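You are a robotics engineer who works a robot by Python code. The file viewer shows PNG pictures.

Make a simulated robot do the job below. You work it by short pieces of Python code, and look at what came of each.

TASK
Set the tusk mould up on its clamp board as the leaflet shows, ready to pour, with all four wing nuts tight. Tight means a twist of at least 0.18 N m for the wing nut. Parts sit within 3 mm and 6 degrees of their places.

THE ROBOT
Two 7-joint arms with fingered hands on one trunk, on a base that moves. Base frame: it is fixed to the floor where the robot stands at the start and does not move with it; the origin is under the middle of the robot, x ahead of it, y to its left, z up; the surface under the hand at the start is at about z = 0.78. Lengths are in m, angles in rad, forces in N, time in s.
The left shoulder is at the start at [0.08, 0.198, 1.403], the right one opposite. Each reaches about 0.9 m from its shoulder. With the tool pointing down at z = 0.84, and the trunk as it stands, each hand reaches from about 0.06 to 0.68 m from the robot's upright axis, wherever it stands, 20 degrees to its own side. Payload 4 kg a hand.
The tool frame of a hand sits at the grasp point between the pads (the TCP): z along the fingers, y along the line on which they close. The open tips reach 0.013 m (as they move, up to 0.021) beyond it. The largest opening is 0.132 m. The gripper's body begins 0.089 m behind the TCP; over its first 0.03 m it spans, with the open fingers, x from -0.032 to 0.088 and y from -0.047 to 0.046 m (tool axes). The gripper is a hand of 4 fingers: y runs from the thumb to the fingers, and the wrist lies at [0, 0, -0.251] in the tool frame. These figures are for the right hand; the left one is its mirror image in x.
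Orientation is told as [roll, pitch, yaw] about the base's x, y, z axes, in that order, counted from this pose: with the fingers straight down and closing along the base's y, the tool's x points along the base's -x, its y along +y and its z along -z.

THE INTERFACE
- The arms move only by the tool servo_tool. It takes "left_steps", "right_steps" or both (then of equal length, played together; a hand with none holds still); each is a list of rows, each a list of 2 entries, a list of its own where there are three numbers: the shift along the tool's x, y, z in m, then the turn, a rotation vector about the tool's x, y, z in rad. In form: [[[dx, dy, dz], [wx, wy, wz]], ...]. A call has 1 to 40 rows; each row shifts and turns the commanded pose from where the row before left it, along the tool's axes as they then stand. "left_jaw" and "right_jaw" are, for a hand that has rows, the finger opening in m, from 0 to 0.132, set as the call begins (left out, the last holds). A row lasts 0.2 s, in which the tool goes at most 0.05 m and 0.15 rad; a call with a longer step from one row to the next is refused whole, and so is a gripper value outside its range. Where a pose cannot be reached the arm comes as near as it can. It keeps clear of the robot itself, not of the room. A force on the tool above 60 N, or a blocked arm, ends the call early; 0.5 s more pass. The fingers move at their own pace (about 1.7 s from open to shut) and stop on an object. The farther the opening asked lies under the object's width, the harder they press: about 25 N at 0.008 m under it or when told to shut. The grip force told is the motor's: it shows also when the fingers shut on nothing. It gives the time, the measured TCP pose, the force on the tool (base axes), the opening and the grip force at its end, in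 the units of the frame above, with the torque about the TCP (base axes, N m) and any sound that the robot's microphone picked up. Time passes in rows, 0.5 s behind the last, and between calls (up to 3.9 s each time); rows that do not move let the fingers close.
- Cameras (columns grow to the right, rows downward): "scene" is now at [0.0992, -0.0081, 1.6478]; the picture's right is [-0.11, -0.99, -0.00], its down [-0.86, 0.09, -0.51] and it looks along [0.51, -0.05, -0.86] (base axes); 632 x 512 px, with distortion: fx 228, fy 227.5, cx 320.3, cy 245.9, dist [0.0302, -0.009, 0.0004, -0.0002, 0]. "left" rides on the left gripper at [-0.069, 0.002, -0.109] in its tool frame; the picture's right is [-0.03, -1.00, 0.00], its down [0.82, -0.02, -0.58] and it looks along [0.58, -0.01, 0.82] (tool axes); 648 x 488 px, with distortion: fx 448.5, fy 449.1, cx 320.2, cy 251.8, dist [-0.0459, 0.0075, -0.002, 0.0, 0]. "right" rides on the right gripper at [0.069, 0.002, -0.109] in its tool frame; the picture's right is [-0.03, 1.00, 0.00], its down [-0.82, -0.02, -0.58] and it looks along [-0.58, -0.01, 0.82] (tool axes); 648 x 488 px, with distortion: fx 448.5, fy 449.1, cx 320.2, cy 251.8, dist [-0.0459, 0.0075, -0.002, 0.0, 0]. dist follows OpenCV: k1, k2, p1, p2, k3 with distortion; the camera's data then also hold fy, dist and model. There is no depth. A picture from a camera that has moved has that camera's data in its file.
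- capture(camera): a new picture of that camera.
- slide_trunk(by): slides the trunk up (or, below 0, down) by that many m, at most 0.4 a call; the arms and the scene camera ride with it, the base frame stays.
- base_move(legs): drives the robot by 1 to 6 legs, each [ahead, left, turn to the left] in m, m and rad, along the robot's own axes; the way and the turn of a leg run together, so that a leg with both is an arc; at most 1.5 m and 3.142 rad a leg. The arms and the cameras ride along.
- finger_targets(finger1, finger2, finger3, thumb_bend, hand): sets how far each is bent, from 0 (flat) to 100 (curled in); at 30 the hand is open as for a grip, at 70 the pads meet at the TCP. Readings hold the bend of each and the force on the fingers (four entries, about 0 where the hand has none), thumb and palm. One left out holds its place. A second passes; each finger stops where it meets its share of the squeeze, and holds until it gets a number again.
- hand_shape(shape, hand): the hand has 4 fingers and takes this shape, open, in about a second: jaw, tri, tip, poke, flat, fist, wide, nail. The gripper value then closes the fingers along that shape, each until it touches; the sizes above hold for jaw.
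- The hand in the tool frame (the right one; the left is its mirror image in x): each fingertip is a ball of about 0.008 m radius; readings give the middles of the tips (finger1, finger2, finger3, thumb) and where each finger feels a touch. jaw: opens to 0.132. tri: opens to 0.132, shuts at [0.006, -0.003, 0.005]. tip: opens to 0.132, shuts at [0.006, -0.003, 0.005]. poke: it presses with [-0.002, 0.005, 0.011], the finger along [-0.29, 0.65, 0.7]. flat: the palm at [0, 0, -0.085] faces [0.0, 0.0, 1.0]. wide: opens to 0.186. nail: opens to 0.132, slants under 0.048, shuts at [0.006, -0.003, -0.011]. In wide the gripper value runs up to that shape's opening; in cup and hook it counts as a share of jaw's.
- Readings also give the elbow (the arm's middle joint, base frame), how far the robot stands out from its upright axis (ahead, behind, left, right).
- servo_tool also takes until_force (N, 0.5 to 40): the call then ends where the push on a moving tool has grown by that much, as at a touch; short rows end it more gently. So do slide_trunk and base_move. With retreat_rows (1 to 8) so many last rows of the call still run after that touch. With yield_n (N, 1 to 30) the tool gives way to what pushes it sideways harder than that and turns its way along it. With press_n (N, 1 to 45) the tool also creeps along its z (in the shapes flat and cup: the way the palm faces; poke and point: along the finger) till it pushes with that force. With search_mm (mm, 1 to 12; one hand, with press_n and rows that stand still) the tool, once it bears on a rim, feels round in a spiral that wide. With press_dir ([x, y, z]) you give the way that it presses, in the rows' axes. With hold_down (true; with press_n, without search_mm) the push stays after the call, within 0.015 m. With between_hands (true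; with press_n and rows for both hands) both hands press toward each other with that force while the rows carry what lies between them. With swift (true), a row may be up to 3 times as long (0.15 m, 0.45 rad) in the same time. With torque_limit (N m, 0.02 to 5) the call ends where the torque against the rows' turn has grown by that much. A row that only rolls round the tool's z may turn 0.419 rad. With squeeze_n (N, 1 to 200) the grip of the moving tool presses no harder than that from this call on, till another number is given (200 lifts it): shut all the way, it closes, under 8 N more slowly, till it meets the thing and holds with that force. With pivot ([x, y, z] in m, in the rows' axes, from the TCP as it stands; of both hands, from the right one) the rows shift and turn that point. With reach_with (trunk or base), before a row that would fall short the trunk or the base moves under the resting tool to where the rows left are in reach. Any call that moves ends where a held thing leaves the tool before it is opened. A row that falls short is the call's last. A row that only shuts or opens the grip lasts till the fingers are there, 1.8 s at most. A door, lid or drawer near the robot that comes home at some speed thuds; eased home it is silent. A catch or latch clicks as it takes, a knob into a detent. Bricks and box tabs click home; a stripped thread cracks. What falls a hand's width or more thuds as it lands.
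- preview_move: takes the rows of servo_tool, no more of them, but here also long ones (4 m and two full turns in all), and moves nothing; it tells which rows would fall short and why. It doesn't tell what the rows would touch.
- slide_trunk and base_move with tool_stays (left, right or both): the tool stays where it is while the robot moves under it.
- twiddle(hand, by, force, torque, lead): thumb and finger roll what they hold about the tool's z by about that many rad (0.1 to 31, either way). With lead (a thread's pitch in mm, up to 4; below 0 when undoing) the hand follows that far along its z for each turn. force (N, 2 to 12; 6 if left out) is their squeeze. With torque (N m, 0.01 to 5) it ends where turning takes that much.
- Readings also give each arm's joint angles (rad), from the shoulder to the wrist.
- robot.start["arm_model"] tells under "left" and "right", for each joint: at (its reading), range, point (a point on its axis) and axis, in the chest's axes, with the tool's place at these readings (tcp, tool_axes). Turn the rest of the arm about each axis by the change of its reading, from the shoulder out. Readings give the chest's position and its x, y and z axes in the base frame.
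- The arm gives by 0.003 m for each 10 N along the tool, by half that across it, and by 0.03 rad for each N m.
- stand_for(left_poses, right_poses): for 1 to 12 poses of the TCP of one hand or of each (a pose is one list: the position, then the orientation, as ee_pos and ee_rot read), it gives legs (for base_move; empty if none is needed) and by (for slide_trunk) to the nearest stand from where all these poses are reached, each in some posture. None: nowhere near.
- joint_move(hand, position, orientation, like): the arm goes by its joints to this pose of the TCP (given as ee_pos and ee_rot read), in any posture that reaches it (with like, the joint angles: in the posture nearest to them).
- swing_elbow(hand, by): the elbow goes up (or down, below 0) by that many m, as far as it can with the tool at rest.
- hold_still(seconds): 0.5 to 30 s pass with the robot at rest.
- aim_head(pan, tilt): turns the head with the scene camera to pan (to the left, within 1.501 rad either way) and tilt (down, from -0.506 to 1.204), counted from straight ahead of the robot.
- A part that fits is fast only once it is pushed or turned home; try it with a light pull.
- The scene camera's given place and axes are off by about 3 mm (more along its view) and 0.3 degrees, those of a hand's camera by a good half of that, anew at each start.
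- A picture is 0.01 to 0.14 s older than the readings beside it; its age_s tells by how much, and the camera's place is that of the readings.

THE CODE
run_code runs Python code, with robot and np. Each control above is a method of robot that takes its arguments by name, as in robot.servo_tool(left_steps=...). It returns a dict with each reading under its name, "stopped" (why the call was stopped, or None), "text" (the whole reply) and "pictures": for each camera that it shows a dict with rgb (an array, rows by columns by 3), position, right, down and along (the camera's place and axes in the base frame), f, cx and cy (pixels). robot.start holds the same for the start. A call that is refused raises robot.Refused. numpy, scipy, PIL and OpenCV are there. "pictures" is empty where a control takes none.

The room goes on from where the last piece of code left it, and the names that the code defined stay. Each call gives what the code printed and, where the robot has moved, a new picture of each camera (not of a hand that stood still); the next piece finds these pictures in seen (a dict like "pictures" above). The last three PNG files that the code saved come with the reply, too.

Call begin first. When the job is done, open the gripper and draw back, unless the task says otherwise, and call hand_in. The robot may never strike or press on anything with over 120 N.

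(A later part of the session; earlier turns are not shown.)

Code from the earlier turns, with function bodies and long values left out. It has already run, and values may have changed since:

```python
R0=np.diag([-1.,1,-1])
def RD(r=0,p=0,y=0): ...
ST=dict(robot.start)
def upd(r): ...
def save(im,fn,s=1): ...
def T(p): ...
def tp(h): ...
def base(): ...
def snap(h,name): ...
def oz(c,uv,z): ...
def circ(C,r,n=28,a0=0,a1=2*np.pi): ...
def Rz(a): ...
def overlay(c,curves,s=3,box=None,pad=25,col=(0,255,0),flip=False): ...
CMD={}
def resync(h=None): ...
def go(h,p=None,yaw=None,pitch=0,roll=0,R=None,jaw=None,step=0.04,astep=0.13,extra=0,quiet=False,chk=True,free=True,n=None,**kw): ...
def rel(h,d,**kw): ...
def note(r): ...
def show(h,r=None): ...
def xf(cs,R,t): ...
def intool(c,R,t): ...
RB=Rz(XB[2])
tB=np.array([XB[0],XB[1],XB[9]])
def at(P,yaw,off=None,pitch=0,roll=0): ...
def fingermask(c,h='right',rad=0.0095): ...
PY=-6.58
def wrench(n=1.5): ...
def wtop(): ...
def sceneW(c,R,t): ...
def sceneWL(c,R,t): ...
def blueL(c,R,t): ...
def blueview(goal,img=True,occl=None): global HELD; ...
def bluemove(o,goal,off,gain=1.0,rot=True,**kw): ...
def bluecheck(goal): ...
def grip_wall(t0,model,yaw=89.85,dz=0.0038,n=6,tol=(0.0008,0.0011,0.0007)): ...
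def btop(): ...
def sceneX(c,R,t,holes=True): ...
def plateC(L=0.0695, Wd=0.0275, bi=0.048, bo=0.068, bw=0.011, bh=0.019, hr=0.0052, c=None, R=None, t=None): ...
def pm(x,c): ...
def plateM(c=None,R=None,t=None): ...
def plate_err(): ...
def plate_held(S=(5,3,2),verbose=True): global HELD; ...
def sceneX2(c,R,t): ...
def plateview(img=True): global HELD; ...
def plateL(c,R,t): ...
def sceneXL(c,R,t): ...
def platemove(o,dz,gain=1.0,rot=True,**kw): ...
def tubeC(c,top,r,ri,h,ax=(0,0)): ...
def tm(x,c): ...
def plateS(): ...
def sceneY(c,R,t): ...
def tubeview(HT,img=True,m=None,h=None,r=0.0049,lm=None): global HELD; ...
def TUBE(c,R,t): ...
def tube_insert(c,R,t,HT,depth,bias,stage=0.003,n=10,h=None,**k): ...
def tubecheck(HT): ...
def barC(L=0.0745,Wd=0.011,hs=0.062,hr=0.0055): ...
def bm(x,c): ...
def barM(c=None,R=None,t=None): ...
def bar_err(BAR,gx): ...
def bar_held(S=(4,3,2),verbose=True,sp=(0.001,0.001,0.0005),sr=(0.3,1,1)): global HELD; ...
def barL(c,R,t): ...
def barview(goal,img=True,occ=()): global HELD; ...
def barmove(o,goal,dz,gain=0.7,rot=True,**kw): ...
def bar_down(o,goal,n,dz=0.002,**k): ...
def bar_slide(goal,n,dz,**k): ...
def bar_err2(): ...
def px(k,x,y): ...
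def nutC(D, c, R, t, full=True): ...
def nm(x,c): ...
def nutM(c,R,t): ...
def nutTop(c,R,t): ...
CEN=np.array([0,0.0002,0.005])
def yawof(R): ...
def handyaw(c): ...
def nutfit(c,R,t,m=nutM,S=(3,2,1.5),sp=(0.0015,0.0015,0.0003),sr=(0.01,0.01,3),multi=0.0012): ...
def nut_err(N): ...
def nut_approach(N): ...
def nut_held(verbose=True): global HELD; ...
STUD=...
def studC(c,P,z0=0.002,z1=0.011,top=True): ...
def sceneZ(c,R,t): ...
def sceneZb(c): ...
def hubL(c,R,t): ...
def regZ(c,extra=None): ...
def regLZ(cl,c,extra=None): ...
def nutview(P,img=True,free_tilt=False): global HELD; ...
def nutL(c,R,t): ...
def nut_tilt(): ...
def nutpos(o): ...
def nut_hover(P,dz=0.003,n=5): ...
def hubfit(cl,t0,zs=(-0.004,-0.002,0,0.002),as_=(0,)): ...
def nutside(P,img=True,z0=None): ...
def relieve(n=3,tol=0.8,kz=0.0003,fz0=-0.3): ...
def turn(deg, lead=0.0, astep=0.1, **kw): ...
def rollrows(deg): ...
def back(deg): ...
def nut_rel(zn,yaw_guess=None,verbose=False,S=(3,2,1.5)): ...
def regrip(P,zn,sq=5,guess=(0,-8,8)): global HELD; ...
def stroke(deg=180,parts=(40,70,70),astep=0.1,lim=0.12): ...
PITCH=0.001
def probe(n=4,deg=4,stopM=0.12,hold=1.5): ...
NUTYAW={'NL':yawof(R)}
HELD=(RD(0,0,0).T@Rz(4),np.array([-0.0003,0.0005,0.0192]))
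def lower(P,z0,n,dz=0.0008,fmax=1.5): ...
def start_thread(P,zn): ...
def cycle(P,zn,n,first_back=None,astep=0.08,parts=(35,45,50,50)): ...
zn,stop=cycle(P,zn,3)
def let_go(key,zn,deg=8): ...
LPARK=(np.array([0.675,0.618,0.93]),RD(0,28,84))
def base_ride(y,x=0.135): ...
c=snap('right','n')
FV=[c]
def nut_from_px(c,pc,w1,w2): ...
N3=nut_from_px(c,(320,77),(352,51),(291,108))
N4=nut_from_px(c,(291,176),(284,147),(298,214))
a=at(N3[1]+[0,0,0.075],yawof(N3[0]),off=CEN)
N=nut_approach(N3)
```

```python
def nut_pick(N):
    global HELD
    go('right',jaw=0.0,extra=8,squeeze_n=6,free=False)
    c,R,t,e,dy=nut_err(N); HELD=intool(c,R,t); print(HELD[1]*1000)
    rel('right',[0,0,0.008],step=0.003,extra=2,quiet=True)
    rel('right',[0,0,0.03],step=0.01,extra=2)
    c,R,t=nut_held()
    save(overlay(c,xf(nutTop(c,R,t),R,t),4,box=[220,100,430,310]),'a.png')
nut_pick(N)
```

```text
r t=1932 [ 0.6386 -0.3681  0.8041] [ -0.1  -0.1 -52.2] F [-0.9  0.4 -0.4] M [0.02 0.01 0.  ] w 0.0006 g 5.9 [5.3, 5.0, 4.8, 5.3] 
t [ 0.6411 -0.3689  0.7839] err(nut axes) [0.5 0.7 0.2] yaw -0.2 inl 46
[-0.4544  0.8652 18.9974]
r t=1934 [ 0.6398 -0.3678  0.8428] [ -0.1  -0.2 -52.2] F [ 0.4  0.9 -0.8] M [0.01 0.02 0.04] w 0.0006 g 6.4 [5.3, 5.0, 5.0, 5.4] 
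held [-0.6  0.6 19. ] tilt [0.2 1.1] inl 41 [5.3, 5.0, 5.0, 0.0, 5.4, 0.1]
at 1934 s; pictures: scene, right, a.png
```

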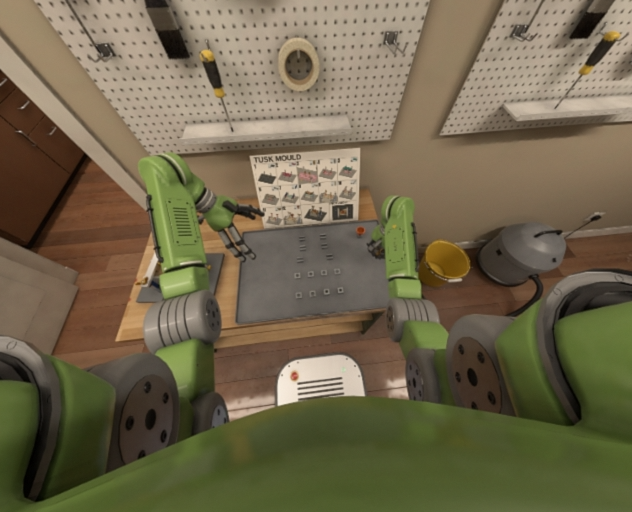

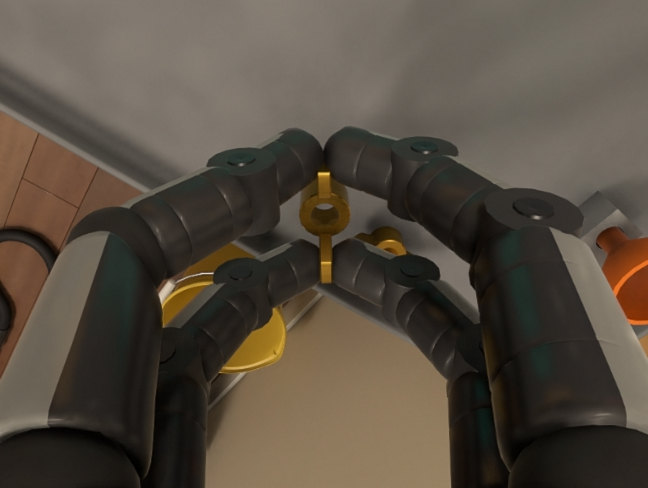

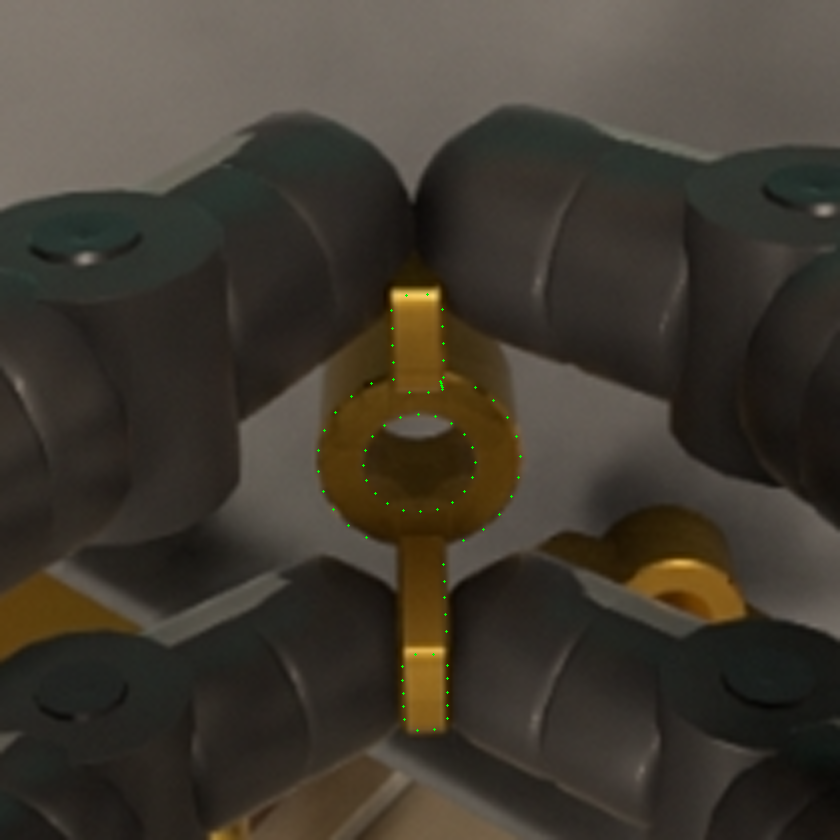

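```python
HELD=(RD(0,0,0).T,np.array([-0.0005,0.0006,0.019]))
rel('right',[0,0,0.06],quiet=True,step=0.02)
go('right',[0.60,-0.30,0.99],yaw=PY,quiet=True,step=0.025)
base_ride(0.45,0.125)
go('left',[0.675,0.618,1.04],R=LPARK[1],quiet=True,step=0.025);go('left',LPARK[0],step=0.02,extra=2)
P=np.array(STUD['NR']);go('right',**at(P+[0,0,0.045],PY,off=HELD[1]),quiet=True,extra=3,step=0.025)
show('right');print(ST['right_joint angles'],ST.get("right joints allow a turn about the tool's z of"))
o=nutview(P)
c=o[0]
save(overlay(c,xf(sceneZ(c,RB,tB),RB,tB)+[circ(P,0.003,16),circ(STUD['NL'],0.003,16)],2,box=[0,0,648,400]),'b.png')
```

```text
base (array([0.125 , 0.4429]), np.float64(-0.1509870831397569))  [0.6229 0.5962 1.0502] [0.5872 0.2341 0.9916]
l t=1944 [0.6738 0.6202 0.9307] [ 0.2 28.1 83.8] F [0.4 0.8 0. ] M [0.   0.   0.01] w 0.1319 g 0.1 [0.1, 0.0, 0.0, 0.0] 
r t=1946 [0.5773 0.338  0.9601] [ 0.1  0.1 -6.8] F [ 0.3 -0.4 -0.4] M [ 0.   -0.01 -0.01] w 0.0005 g 6.0 [5.3, 4.5, 4.5, 5.3] 
[-0.251, -0.387, 1.232, 1.124, 2.087, 2.588, 0.881] [2.269, -4.014]
right [-2.1  1.7 44.6] left [ 0.7  2.  42.3] hp [-0.5  0.7 19. ] inl 44
at 1946 s; pictures: scene, right, left, a.png, b.png
```

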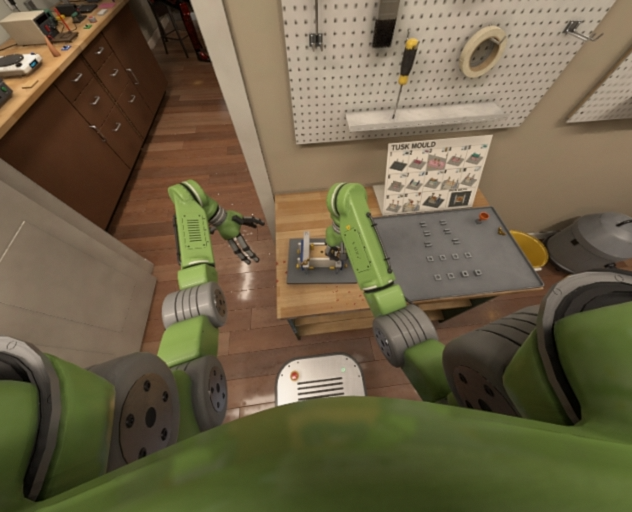

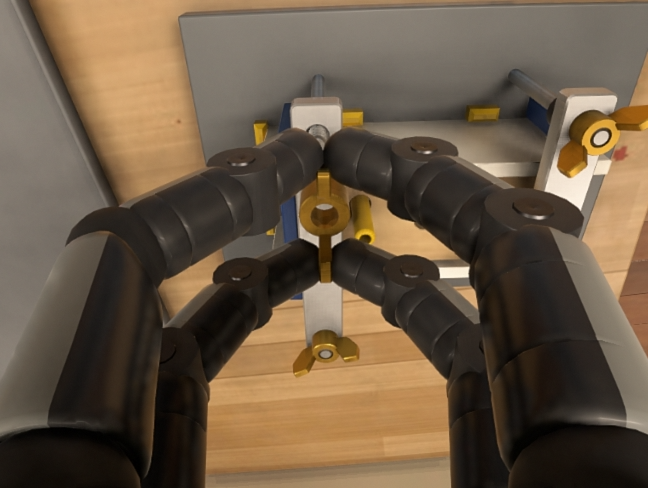

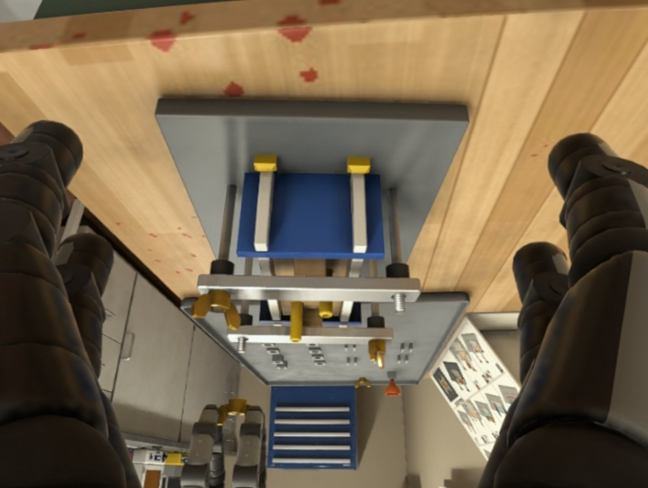

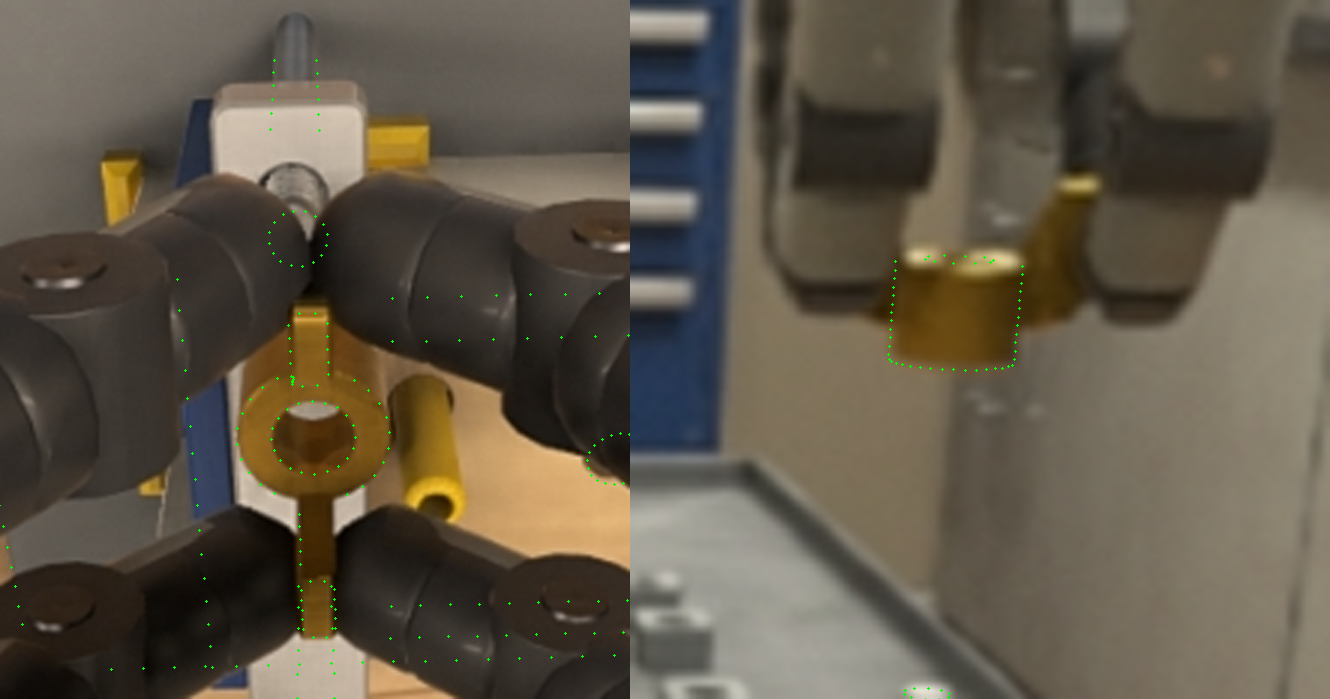

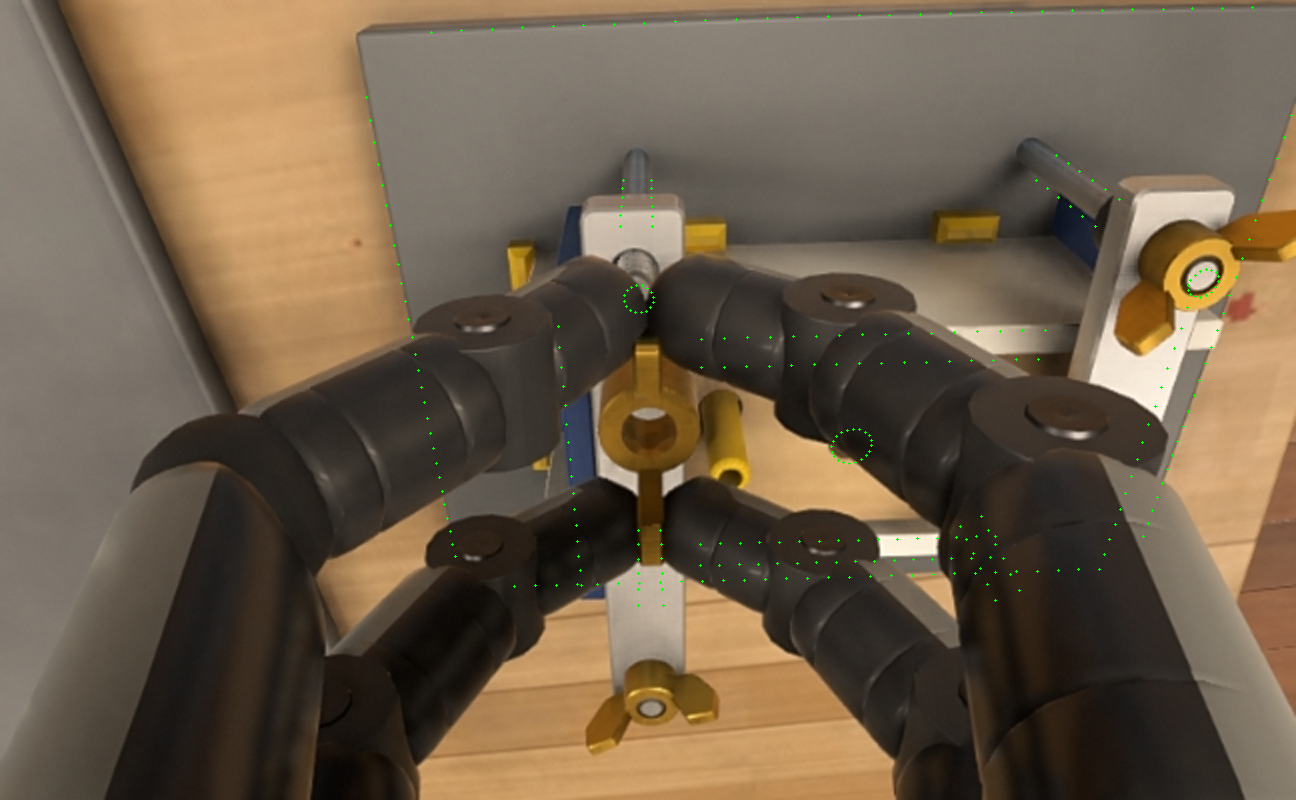

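```python
rel('right',RB@[-0.0003,-0.0014,-0.03],step=0.008,extra=2,quiet=True)
o=nut_hover(P);show('right')
```

```text
right [-0.2  0.2 12.9] left [-0.   0.2 11.2] hp [-0.6  0.7 19. ] inl 45
right [-1.2  1.2  8.8] left [0.1 1.4 4.8] hp [-0.6  0.7 19. ] inl 45
right [-1.5  0.2  5.5] left [-0.1  0.3  1.7] hp [-0.6  0.7 19. ] inl 44
r t=1949 [0.576  0.3364 0.919 ] [ 0.1  0.  -6.7] F [-0.7 -0.1 -0.3] M [0.05 0.02 0.  ] w 0.0005 g 6.3 [5.3, 4.5, 4.5, 5.3]
at 1949 s; pictures: scene, right, a.png
```

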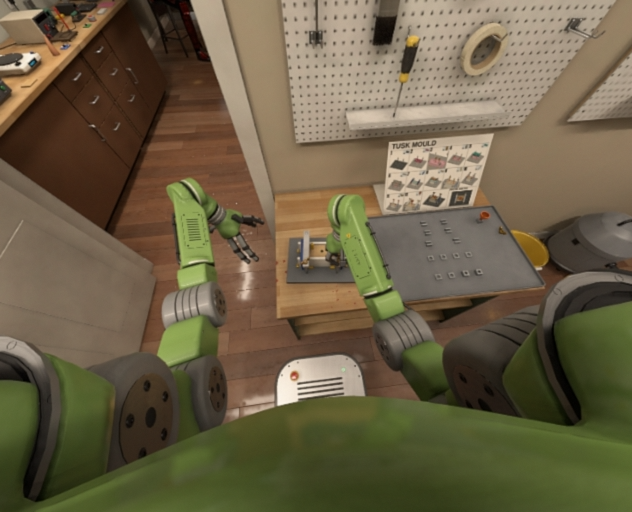

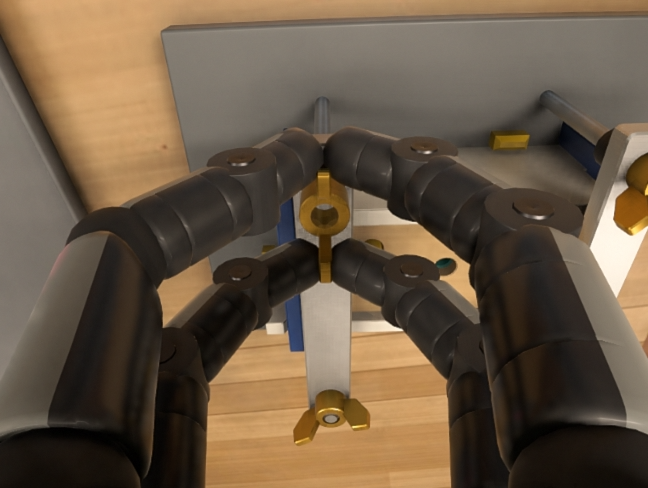

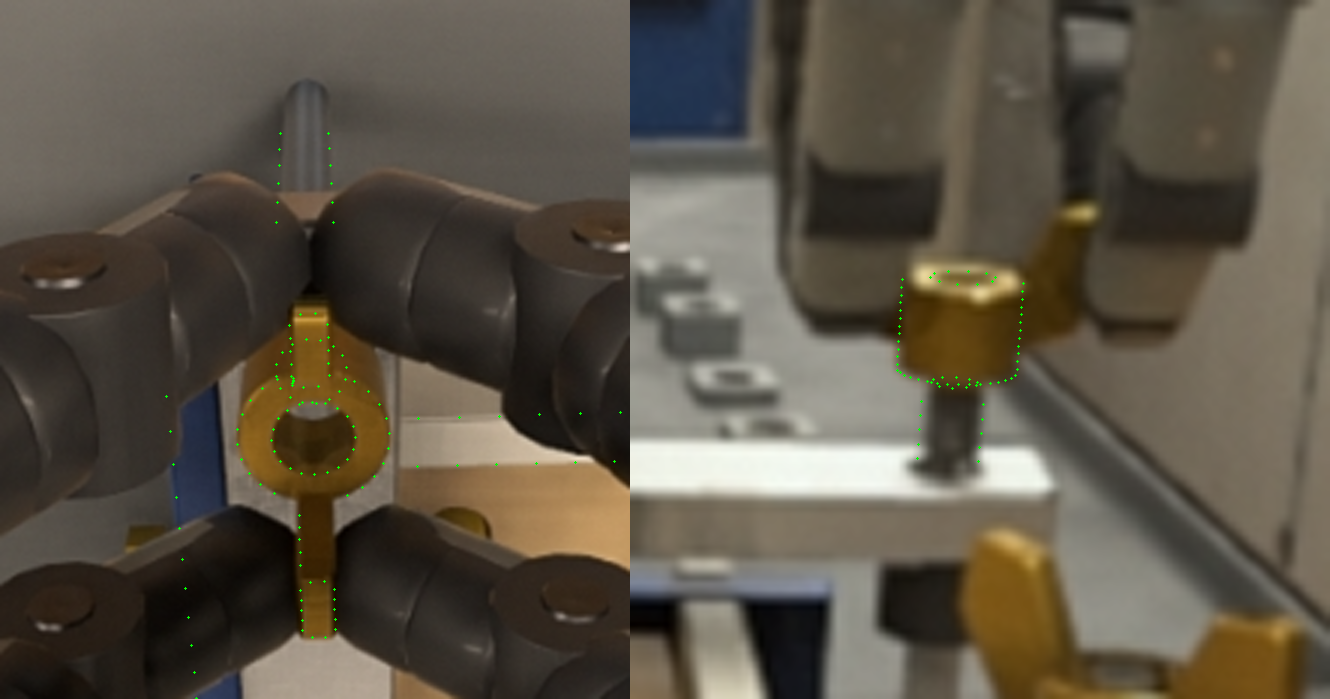

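```python
def lower_on(P,zn):
    for k in range(4):
        n=int(np.clip(np.ceil((zn-(P[2]-0.0066))/0.0009),1,8))
        zn=lower(P,zn,n)
        if zn-P[2]<-0.0059: break
        F,M=wrench(0.8)
        if F[2]>1.0: print('blocked');break
        relieve(3,tol=0.7)
    return zn
zn=lower_on(P,P[2]+0.0017)
```

```text
nut rel stud top [-0.2 -0.   1.3] tcp z 0.9183 cmd z 0.9193 yaw -7.0
   F [-0.   0.1 -0. ] M [-0.028 -0.01  -0.04 ] 
nut rel stud top [-0.3 -0.   1.6] tcp z 0.9175 cmd z 0.9185 yaw -7.0
   F [-0.1 -0.3 -0.2] M [ 0.003 -0.009  0.03 ] 
nut rel stud top [-0.7 -0.1  1.7] tcp z 0.9166 cmd z 0.9177 yaw -7.0
   F [-0.   0.2 -0.2] M [-0.001  0.032 -0.03 ] 
nut rel stud top [-0.5 -0.1 -0.3] tcp z 0.9165 cmd z 0.9169 yaw -7.0
   F [ 0.1  0.2 -0.3] M [-0.009 -0.035 -0.01 ] 
nut rel stud top [-0.1 -0.  -1.9] tcp z 0.9154 cmd z 0.9161 yaw -7.0
   F [-0.8  0.4 -0.4] M [-0.019 -0.007  0.   ] 
nut rel stud top [ 0.   0.  -2.2] tcp z 0.9154 cmd z 0.9153 yaw -7.0
   F [-0.4  0.2 -0.3] M [ 0.013 -0.006  0.02 ] 
nut rel stud top [ 0.1  0.  -3.1] tcp z 0.9151 cmd z 0.9145 yaw -7.0
   F [-0.   0.3 -0.3] M [ 0.003  0.022 -0.02 ] 
nut rel stud top [ 0.   0.  -4.4] tcp z 0.9134 cmd z 0.9137 yaw -7.0
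   F [-1.1 -0.5  0.2] M [0.009 0.003 0.01 ] 
nut rel stud top [-0.1 -0.  -4.8] tcp z 0.9128 cmd z 0.9129 yaw -7.0
   F [-0.5  0.  -0.3] M [ 0.035 -0.009  0.02 ] 
nut rel stud top [-0.1 -0.  -5.4] tcp z 0.9124 cmd z 0.9121 yaw -7.0
   F [-0.5  0.5 -0.2] M [0.021 0.029 0.01 ] 
nut rel stud top [-0.4 -0.  -6.7] tcp z 0.9113 cmd z 0.9113 yaw -7.0
   F [-0.8  0.2 -1.1] M [-0.004  0.041  0.01 ]
at 1970 s; pictures: scene, right, a.png
```

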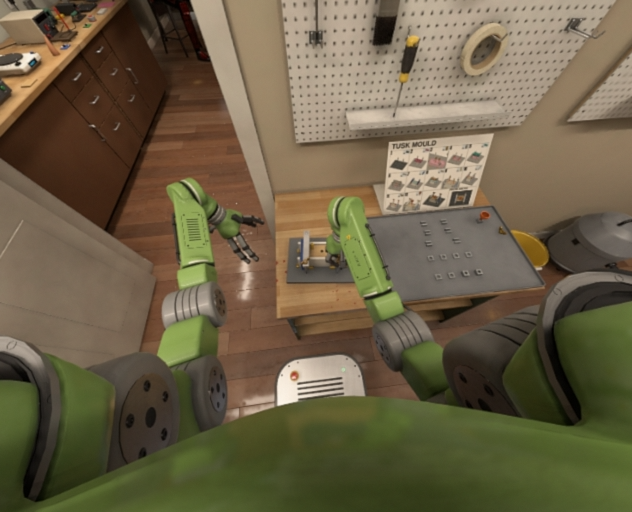

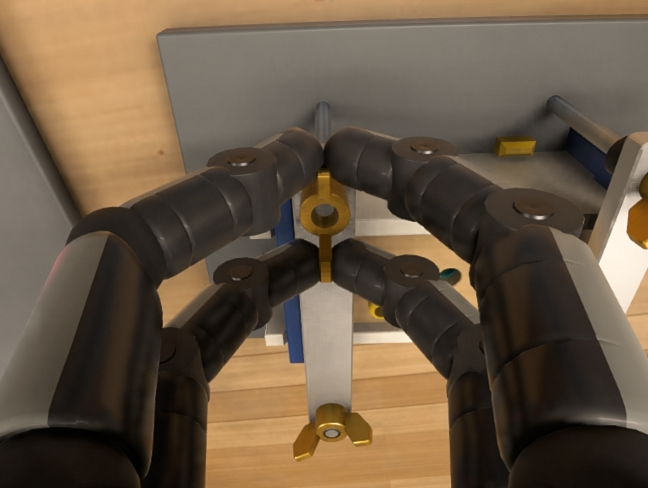

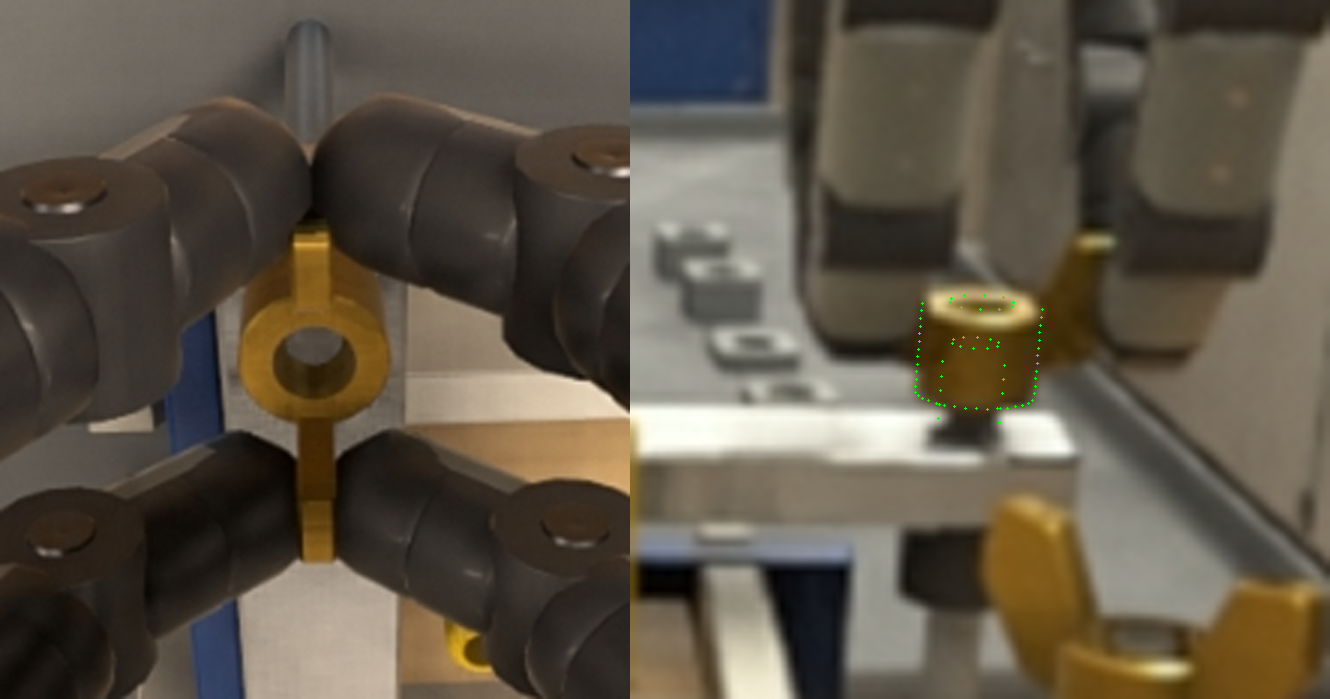

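```python
def start_thread(P,zn):
    print(relieve(3))
    rel('right',[0,0,-0.0004],extra=2,quiet=True,free=False);print(wrench(0.8))
    d,stop=stroke(parts=(20,20,20,20,20),astep=0.08)
    F0,M=relieve(3);z0=T(ST['right_ee_pos'])[2]
    rel('right',[0,0,0.0015],step=0.0005,extra=2,quiet=True,free=False);F,M=wrench(1.0);print('pull',F0.round(1),F.round(1),(T(ST['right_ee_pos'])[2]-z0).round(4))
    rel('right',[0,0,-0.0013],step=0.0005,extra=2,quiet=True,free=False);print(wrench(0.8))
    return d
HELD=(HELD[0],np.array([-0.0003,0.0003,0.019]))
d=start_thread(P,zn);t=nutside(P,z0=zn)
print(ST.get("right joints allow a turn about the tool's z of"),ST['right_joint angles'])
```

```text
(array([-0.4494, -1.0466,  1.28  ]), array([-0.0094, -0.0034,  0.02  ]))
(array([ 0.2503,  0.8039, -0.66  ]), array([ 0.0299,  0.0641, -0.02  ]))
  turned 20 F [-0.1  1.9 -2.4] Mz 0.05 
  turned 40 F [0.8 1.7 1.7] Mz 0.03 
  turned 60 F [1.7 4.2 1.1] Mz 0.03 
  turned 80 F [ 2.   4.5 -0.1] Mz 0.04 
  turned 100 F [3.4 2.5 0.8] Mz 0.01 
pull [ 0.9 -0.7 -2.6] [ 0.5  3.1 -2. ] 0.0001
(array([-0.041 ,  1.2832,  1.11  ]), array([ 0.0384, -0.0179,  0.02  ]))
nut rel stud top [-0.1 -0.  -6.8] tcp z 0.911 cmd z 0.9103 yaw -107.0
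[0.524, -5.934] [-0.251, -0.159, 0.686, 1.473, 2.033, 2.649, 2.569]
at 1997 s; pictures: scene, right, a.png
```

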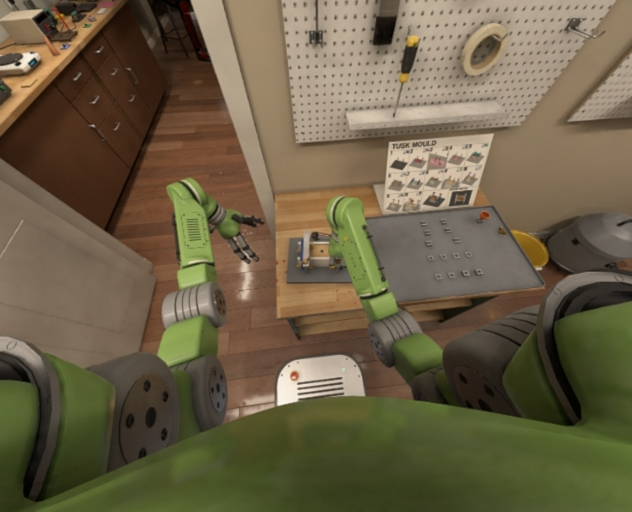

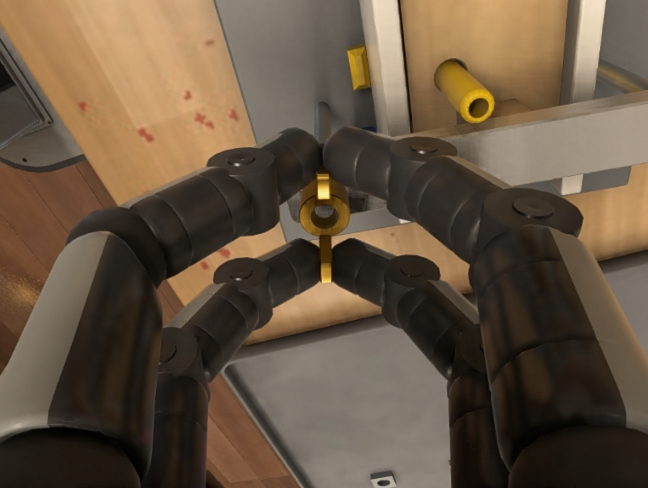

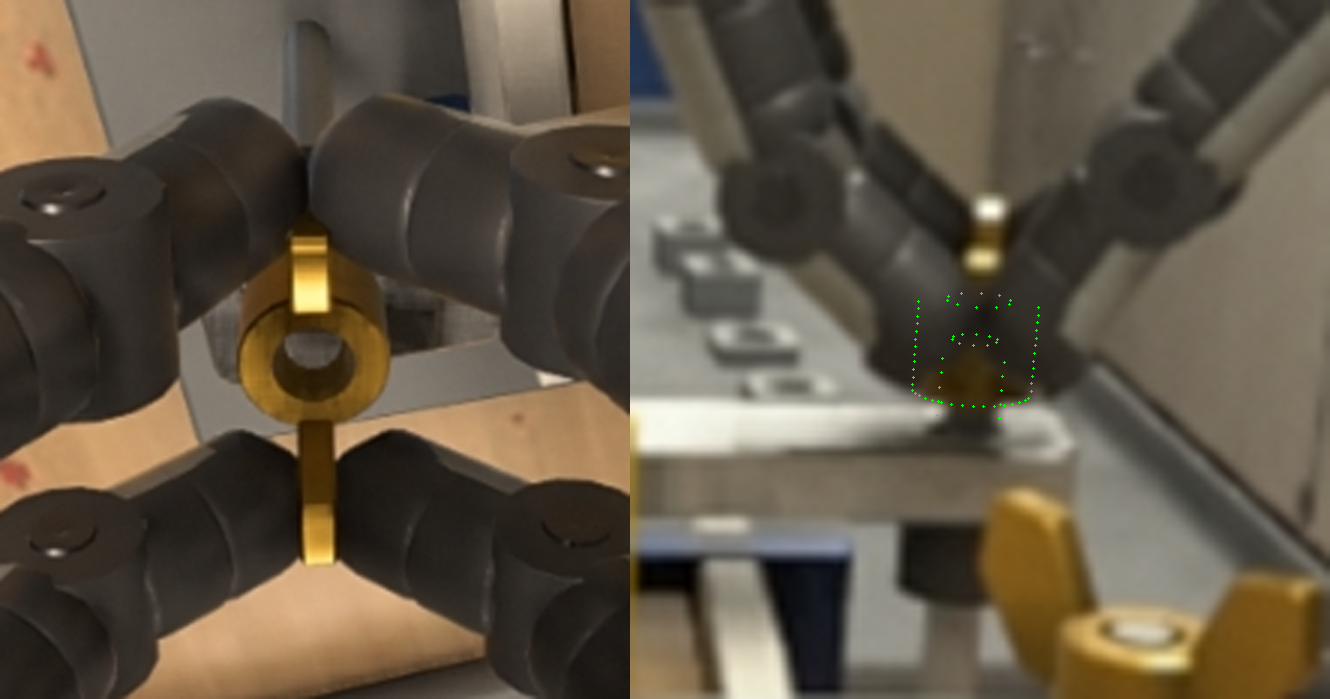

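```python
zn,stop=cycle(P,t[2],5); print(stop)
```

```text
nut rel stud top [-0.4 -0.  -6.9] tcp z 0.9097 cmd z 0.9097 yaw 74.0
  grip: tries 2 err [0.1 0.2 0.1] dy 0.3 [5.3, 4.5, 4.7] 5.3 F [ 0.3 -0.6  0.2] w 0.0002
  turned 35 F [ 0.6 -1.3  1.9] Mz 0.02 
  turned 80 F [ 3.4 -1.   0. ] Mz 0.02 
  turned 130 F [-2.2 -1.4  0.1] Mz 0.01 
  turned 180 F [-0.8  2.6 -1.1] Mz 0.04 
nut rel stud top [-0.4 -0.  -7.7] tcp z 0.9087 cmd z 0.9087 yaw 73.0
  grip: tries 2 err [ 0.1  0.7 -0.3] dy 0.1 [5.9, 5.3, 4.2] 5.7 F [-1.  -0.7  0.7] w 0.0003
  turned 35 F [ 0.3  1.9 -0.2] Mz 0.02 
  turned 80 F [ 2.7  0.5 -0.5] Mz 0.01 
  turned 130 F [0.1 1.1 0.6] Mz 0.02 
  turned 180 F [-0.4  1.2  1.7] Mz 0.02 
nut rel stud top [-0.4 -0.  -8. ] tcp z 0.9088 cmd z 0.9088 yaw 74.0
  grip: tries 4 err [-0.5  0.1 -0. ] dy 0.1 [4.2, 5.5, 5.0] 5.2 F [ 0.6 -0.   0.5] w 0.0
  turned 35 F [-2.6  1.4 -0.5] Mz 0.06 
  turned 80 F [0.2 3.7 0.4] Mz 0.04 
  turned 130 F [0.5 3.4 0.2] Mz 0.05 
  turned 180 F [ 3.5  1.8 -2.9] Mz 0.05 
nut rel stud top [-0.5 -0.1 -8.4] tcp z 0.9089 cmd z 0.9089 yaw 73.0
  grip: tries 1 err [ 0.4  0.6 -0.7] dy 0.4 [4.4, 5.4, 4.8] 5.1 F [-0.1 -1.1  0.5] w 0.0
  turned 35 F [ 0.  -1.7  0.8] Mz 0.04 
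  turned 80 F [-0.3 -1.6  0. ] Mz 0.04 
  turned 130 F [-4.  -1.   2.1] Mz 0.04 
  turned 180 F [1.6 2.2 0.2] Mz 0.04 
nut rel stud top [-0.5 -0.1 -9.8] tcp z 0.9076 cmd z 0.9076 yaw 74.0
  grip: tries 2 err [ 0.1 -0.5  0.3] dy -1.0 [4.2, 5.1, 5.9] 3.6 F [0.2 0.1 0.3] w 0.0021
  turned 35 F [ 0.1 -1.7  0.3] Mz 0.01 
  turned 80 F [-2.4  0.9  0.2] Mz 0.03 
  turned 130 F [ 0.6 -1.7  0.4] Mz 0.02 
  turned 180 F [-0.1 -2.  -0. ] Mz 0.04 
False
at 2112 s; pictures: scene, right, a.png, b.png
```

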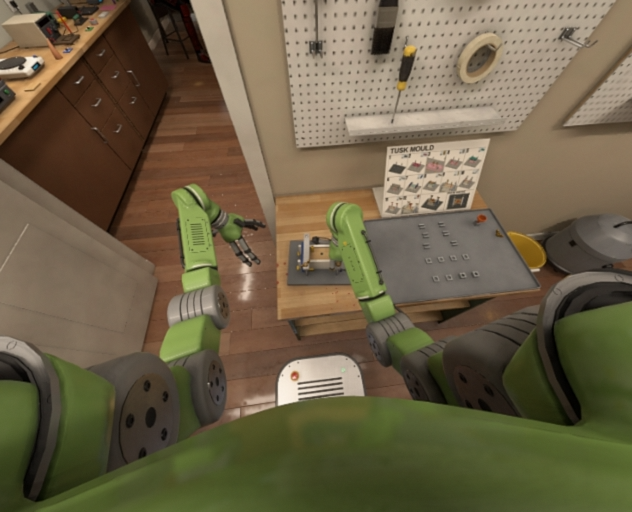

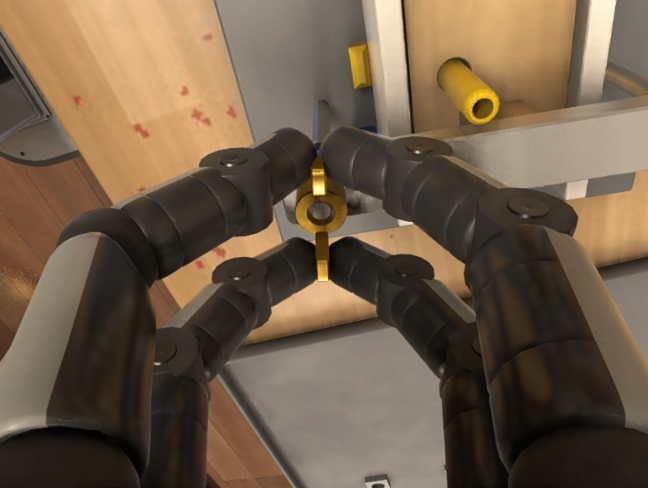

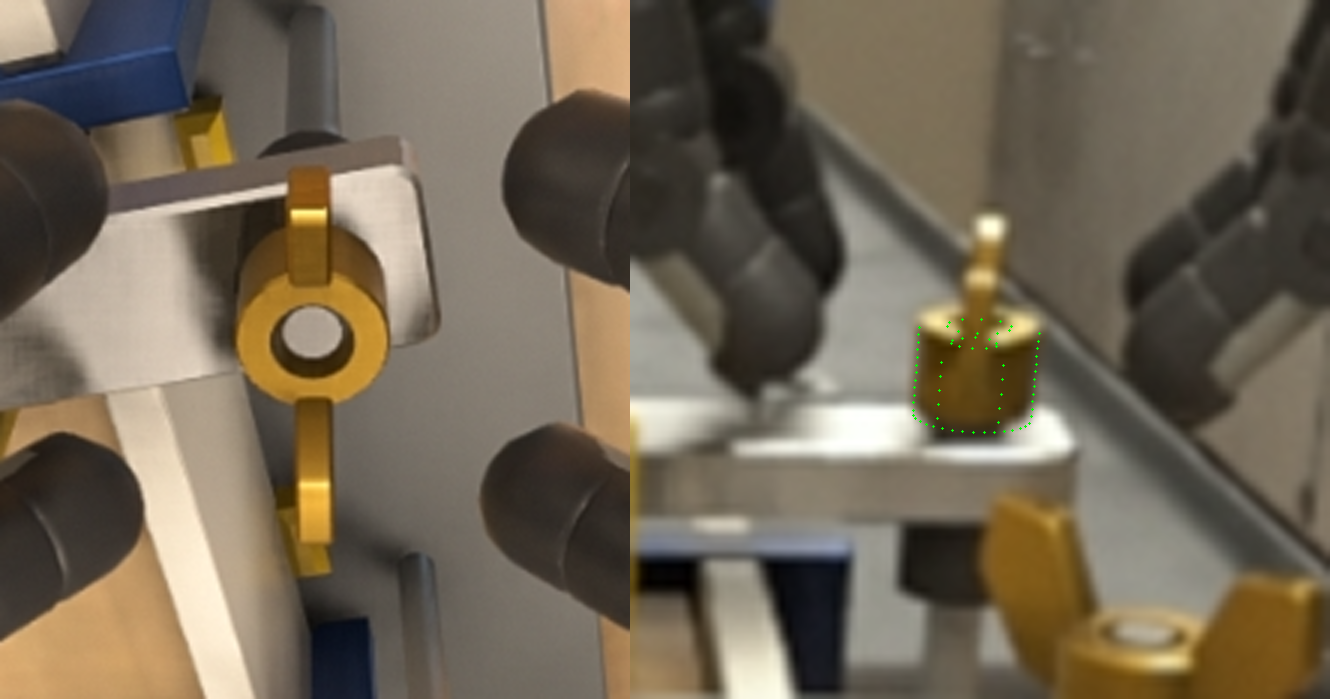

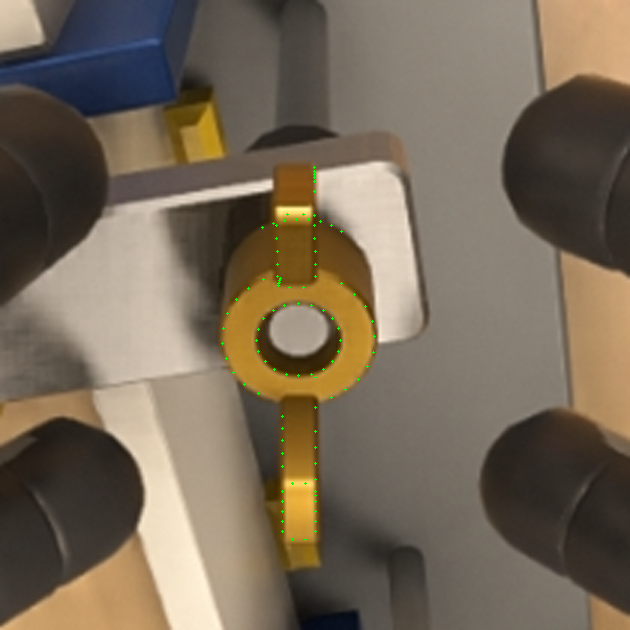

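```python
def stroke(deg=180,parts=(40,70,70),astep=0.1,lim=0.12,snug=0.11):
    done=0
    for d in parts:
        y0=yawof(CMD['right'][1]@R0.T);r=turn(d,lead=PITCH,astep=astep,torque_limit=lim);note(r);done+=(y0-yawof(CMD['right'][1]@R0.T)+20)%360-20
        F,M=wrench(0.6)
        print('  turned %.0f'%done,'F',F.round(1),'Mz',M[2].round(3),(r['stopped'] or '')[:60])
        if r['stopped'] or M[2]>snug: return done,True
        if np.abs(F-[0,0,-0.3]).max()>2: rel('right',RB@(np.clip(F-[0,0,-0.3],-4,4)*0.00025),extra=1,quiet=True,free=False)
    return done,False
zn,stop=cycle(P,zn,6);print(stop,wrench(2),ST['right_finger forces'])
```

```text
nut rel stud top [-0.5 -0.1 -9.6] tcp z 0.9066 cmd z 0.9066 yaw 74.0
  grip: tries 1 err [-0.5  0.4 -0.3] dy -0.3 [5.1, 5.2, 5.1] 3.7 F [-1.5  0.3  0.4] w 0.0011
  turned 35 F [-0.6  1.2 -0.3] Mz 0.01 
  turned 80 F [0.6 3.4 0.4] Mz 0.03 
  turned 130 F [-0.4  4.3 -0.1] Mz 0.06 
  turned 180 F [ 1.1 -1.2  0.2] Mz 0.05 
nut rel stud top [ -0.4  -0.  -10.6] tcp z 0.9066 cmd z 0.9066 yaw 76.0
  grip: tries 1 err [ 0.3  0.1 -0.5] dy -0.8 [4.4, 4.4, 4.6] 5.5 F [ 1.2 -0.5  0. ] w 0.0
  turned 35 F [ 2.4 -1.7  1.1] Mz 0.0 
  turned 80 F [0.2 2.  0.3] Mz 0.0 
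  turned 130 F [-0.8  1.6 -0.5] Mz 0.02 
  turned 180 F [0.3 1.3 0.4] Mz 0.06 
nut rel stud top [ -0.3  -0.  -11.1] tcp z 0.9051 cmd z 0.9051 yaw 77.0
  grip: tries 0 err [ 0.4  0.1 -0.5] dy 0.4 [4.5, 4.9, 3.7] 5.2 F [ 1.9 -0.3  0.3] w 0.0
  turned 35 F [-2.4 -1.6  0.1] Mz 0.05 
  turned 80 F [-0.9 -1.5  0.1] Mz 0.07 
  turned 130 F [-0.8 -1.1  0.2] Mz 0.13 
True (array([-0.1162, -1.5532, -0.09  ]), array([-0.041 , -0.0043,  0.12  ])) [3.1, 5.1, 3.0, 0.1, 6.5, 0.1]
at 2189 s; pictures: scene, right, a.png, b.png
```

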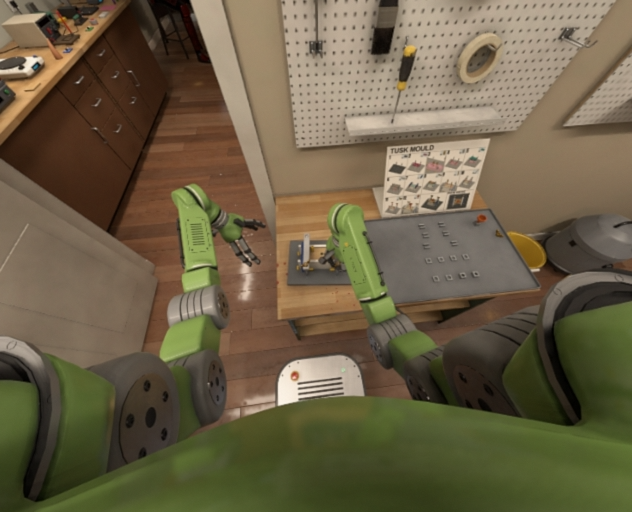

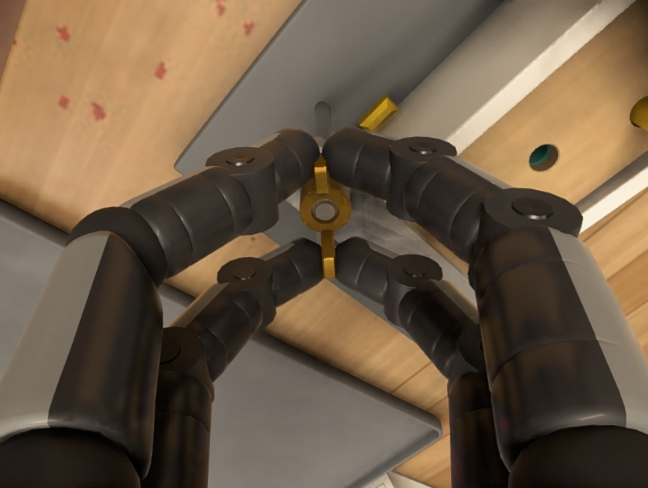

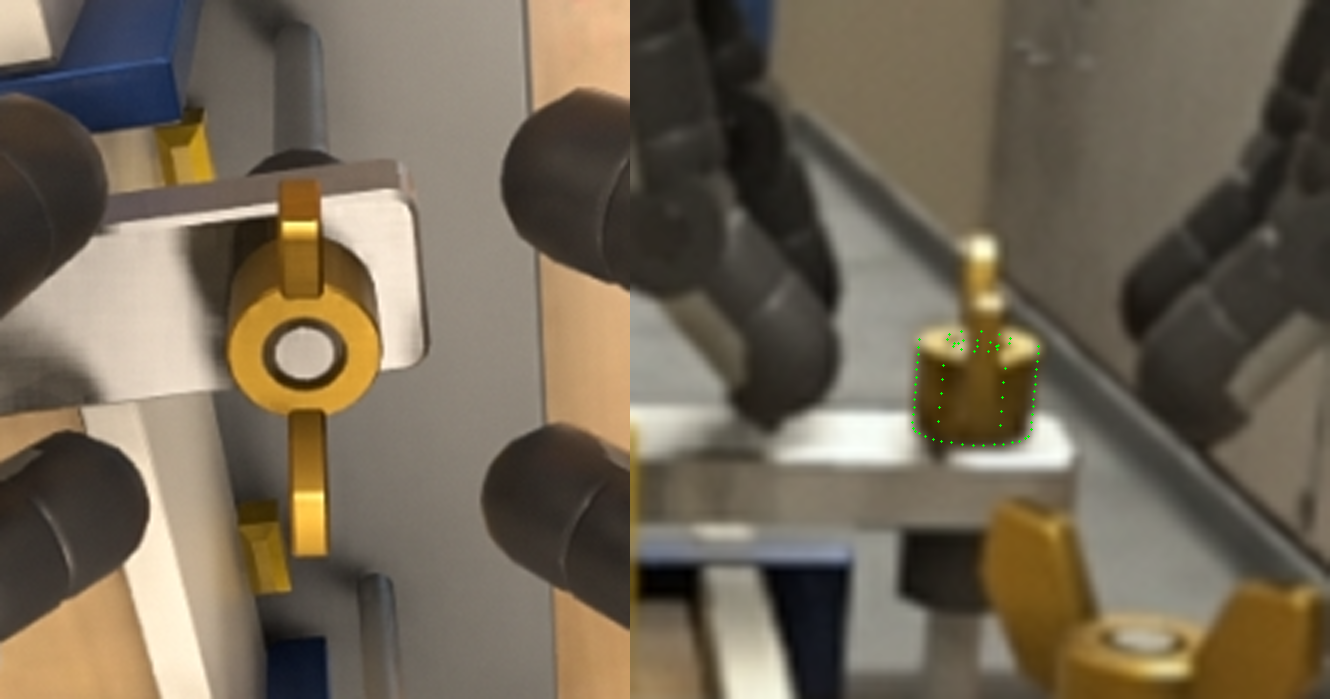

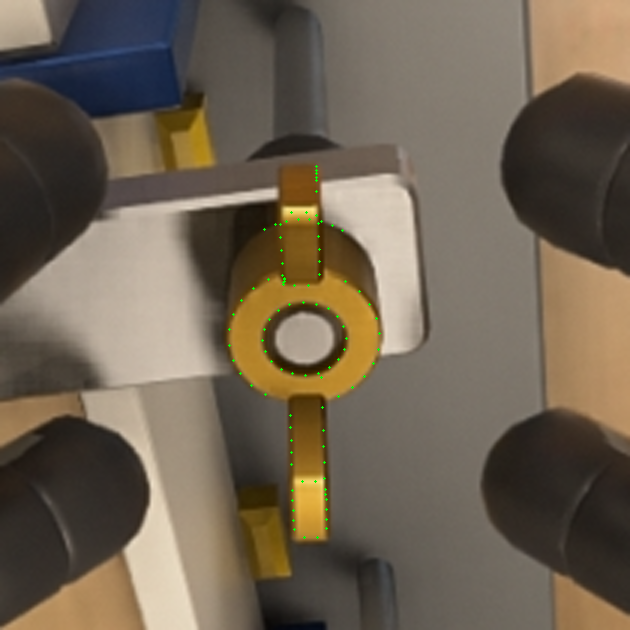

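```python
let_go('NR',zn-0.0004,deg=4)
go('right',[0.60,0.24,0.99],yaw=0,quiet=True)
resync('left');go('left',[0.66,0.62,1.05],quiet=True,step=0.025)
base_ride(-0.10,0.15)
go('right',[0.70,-0.33,0.93],yaw=0,jaw=0.06,quiet=True,extra=4,step=0.025);FV=[snap('right','f0')]
go('right',[0.735,-0.328,0.885],yaw=0,quiet=True,extra=4,step=0.02);FV.append(snap('right','f1'))
go('right',[0.735,-0.335,0.885],yaw=50,quiet=True,extra=4,step=0.02);FV.append(snap('right','f2'))
go('right',[0.735,-0.32,0.885],yaw=-50,quiet=True,extra=4,step=0.02);FV.append(snap('right','f3'))
show('right')
save(np.vstack([np.hstack([FV[0]['rgb'],FV[1]['rgb']]),np.hstack([FV[2]['rgb'],FV[3]['rgb']])]),'a.png')
```

```text
err(nut axes) [-0.6  1.2 -1. ] yaw -1.1 inl 65
{'NL': np.float64(-55.825972739411455), 'FR': np.float64(-74.85445057029466), 'NR': np.float64(-50.00952661483008)}
base (array([ 0.147 , -0.0863]), np.float64(-0.49476176021825113))  [0.6811 0.09   1.0477] [ 0.6225 -0.2913  0.9895]
r t=2210 [ 0.7345 -0.321   0.8846] [ -0.4  -0.2 -49.9] F [ 0.1 -0.2  0.1] M [ 0.02 -0.03  0.04] w 0.0583 g 0.0 [0.1, 0.1, 0.0, 0.1]
at 2210 s; pictures: scene, right, left, a.png
```

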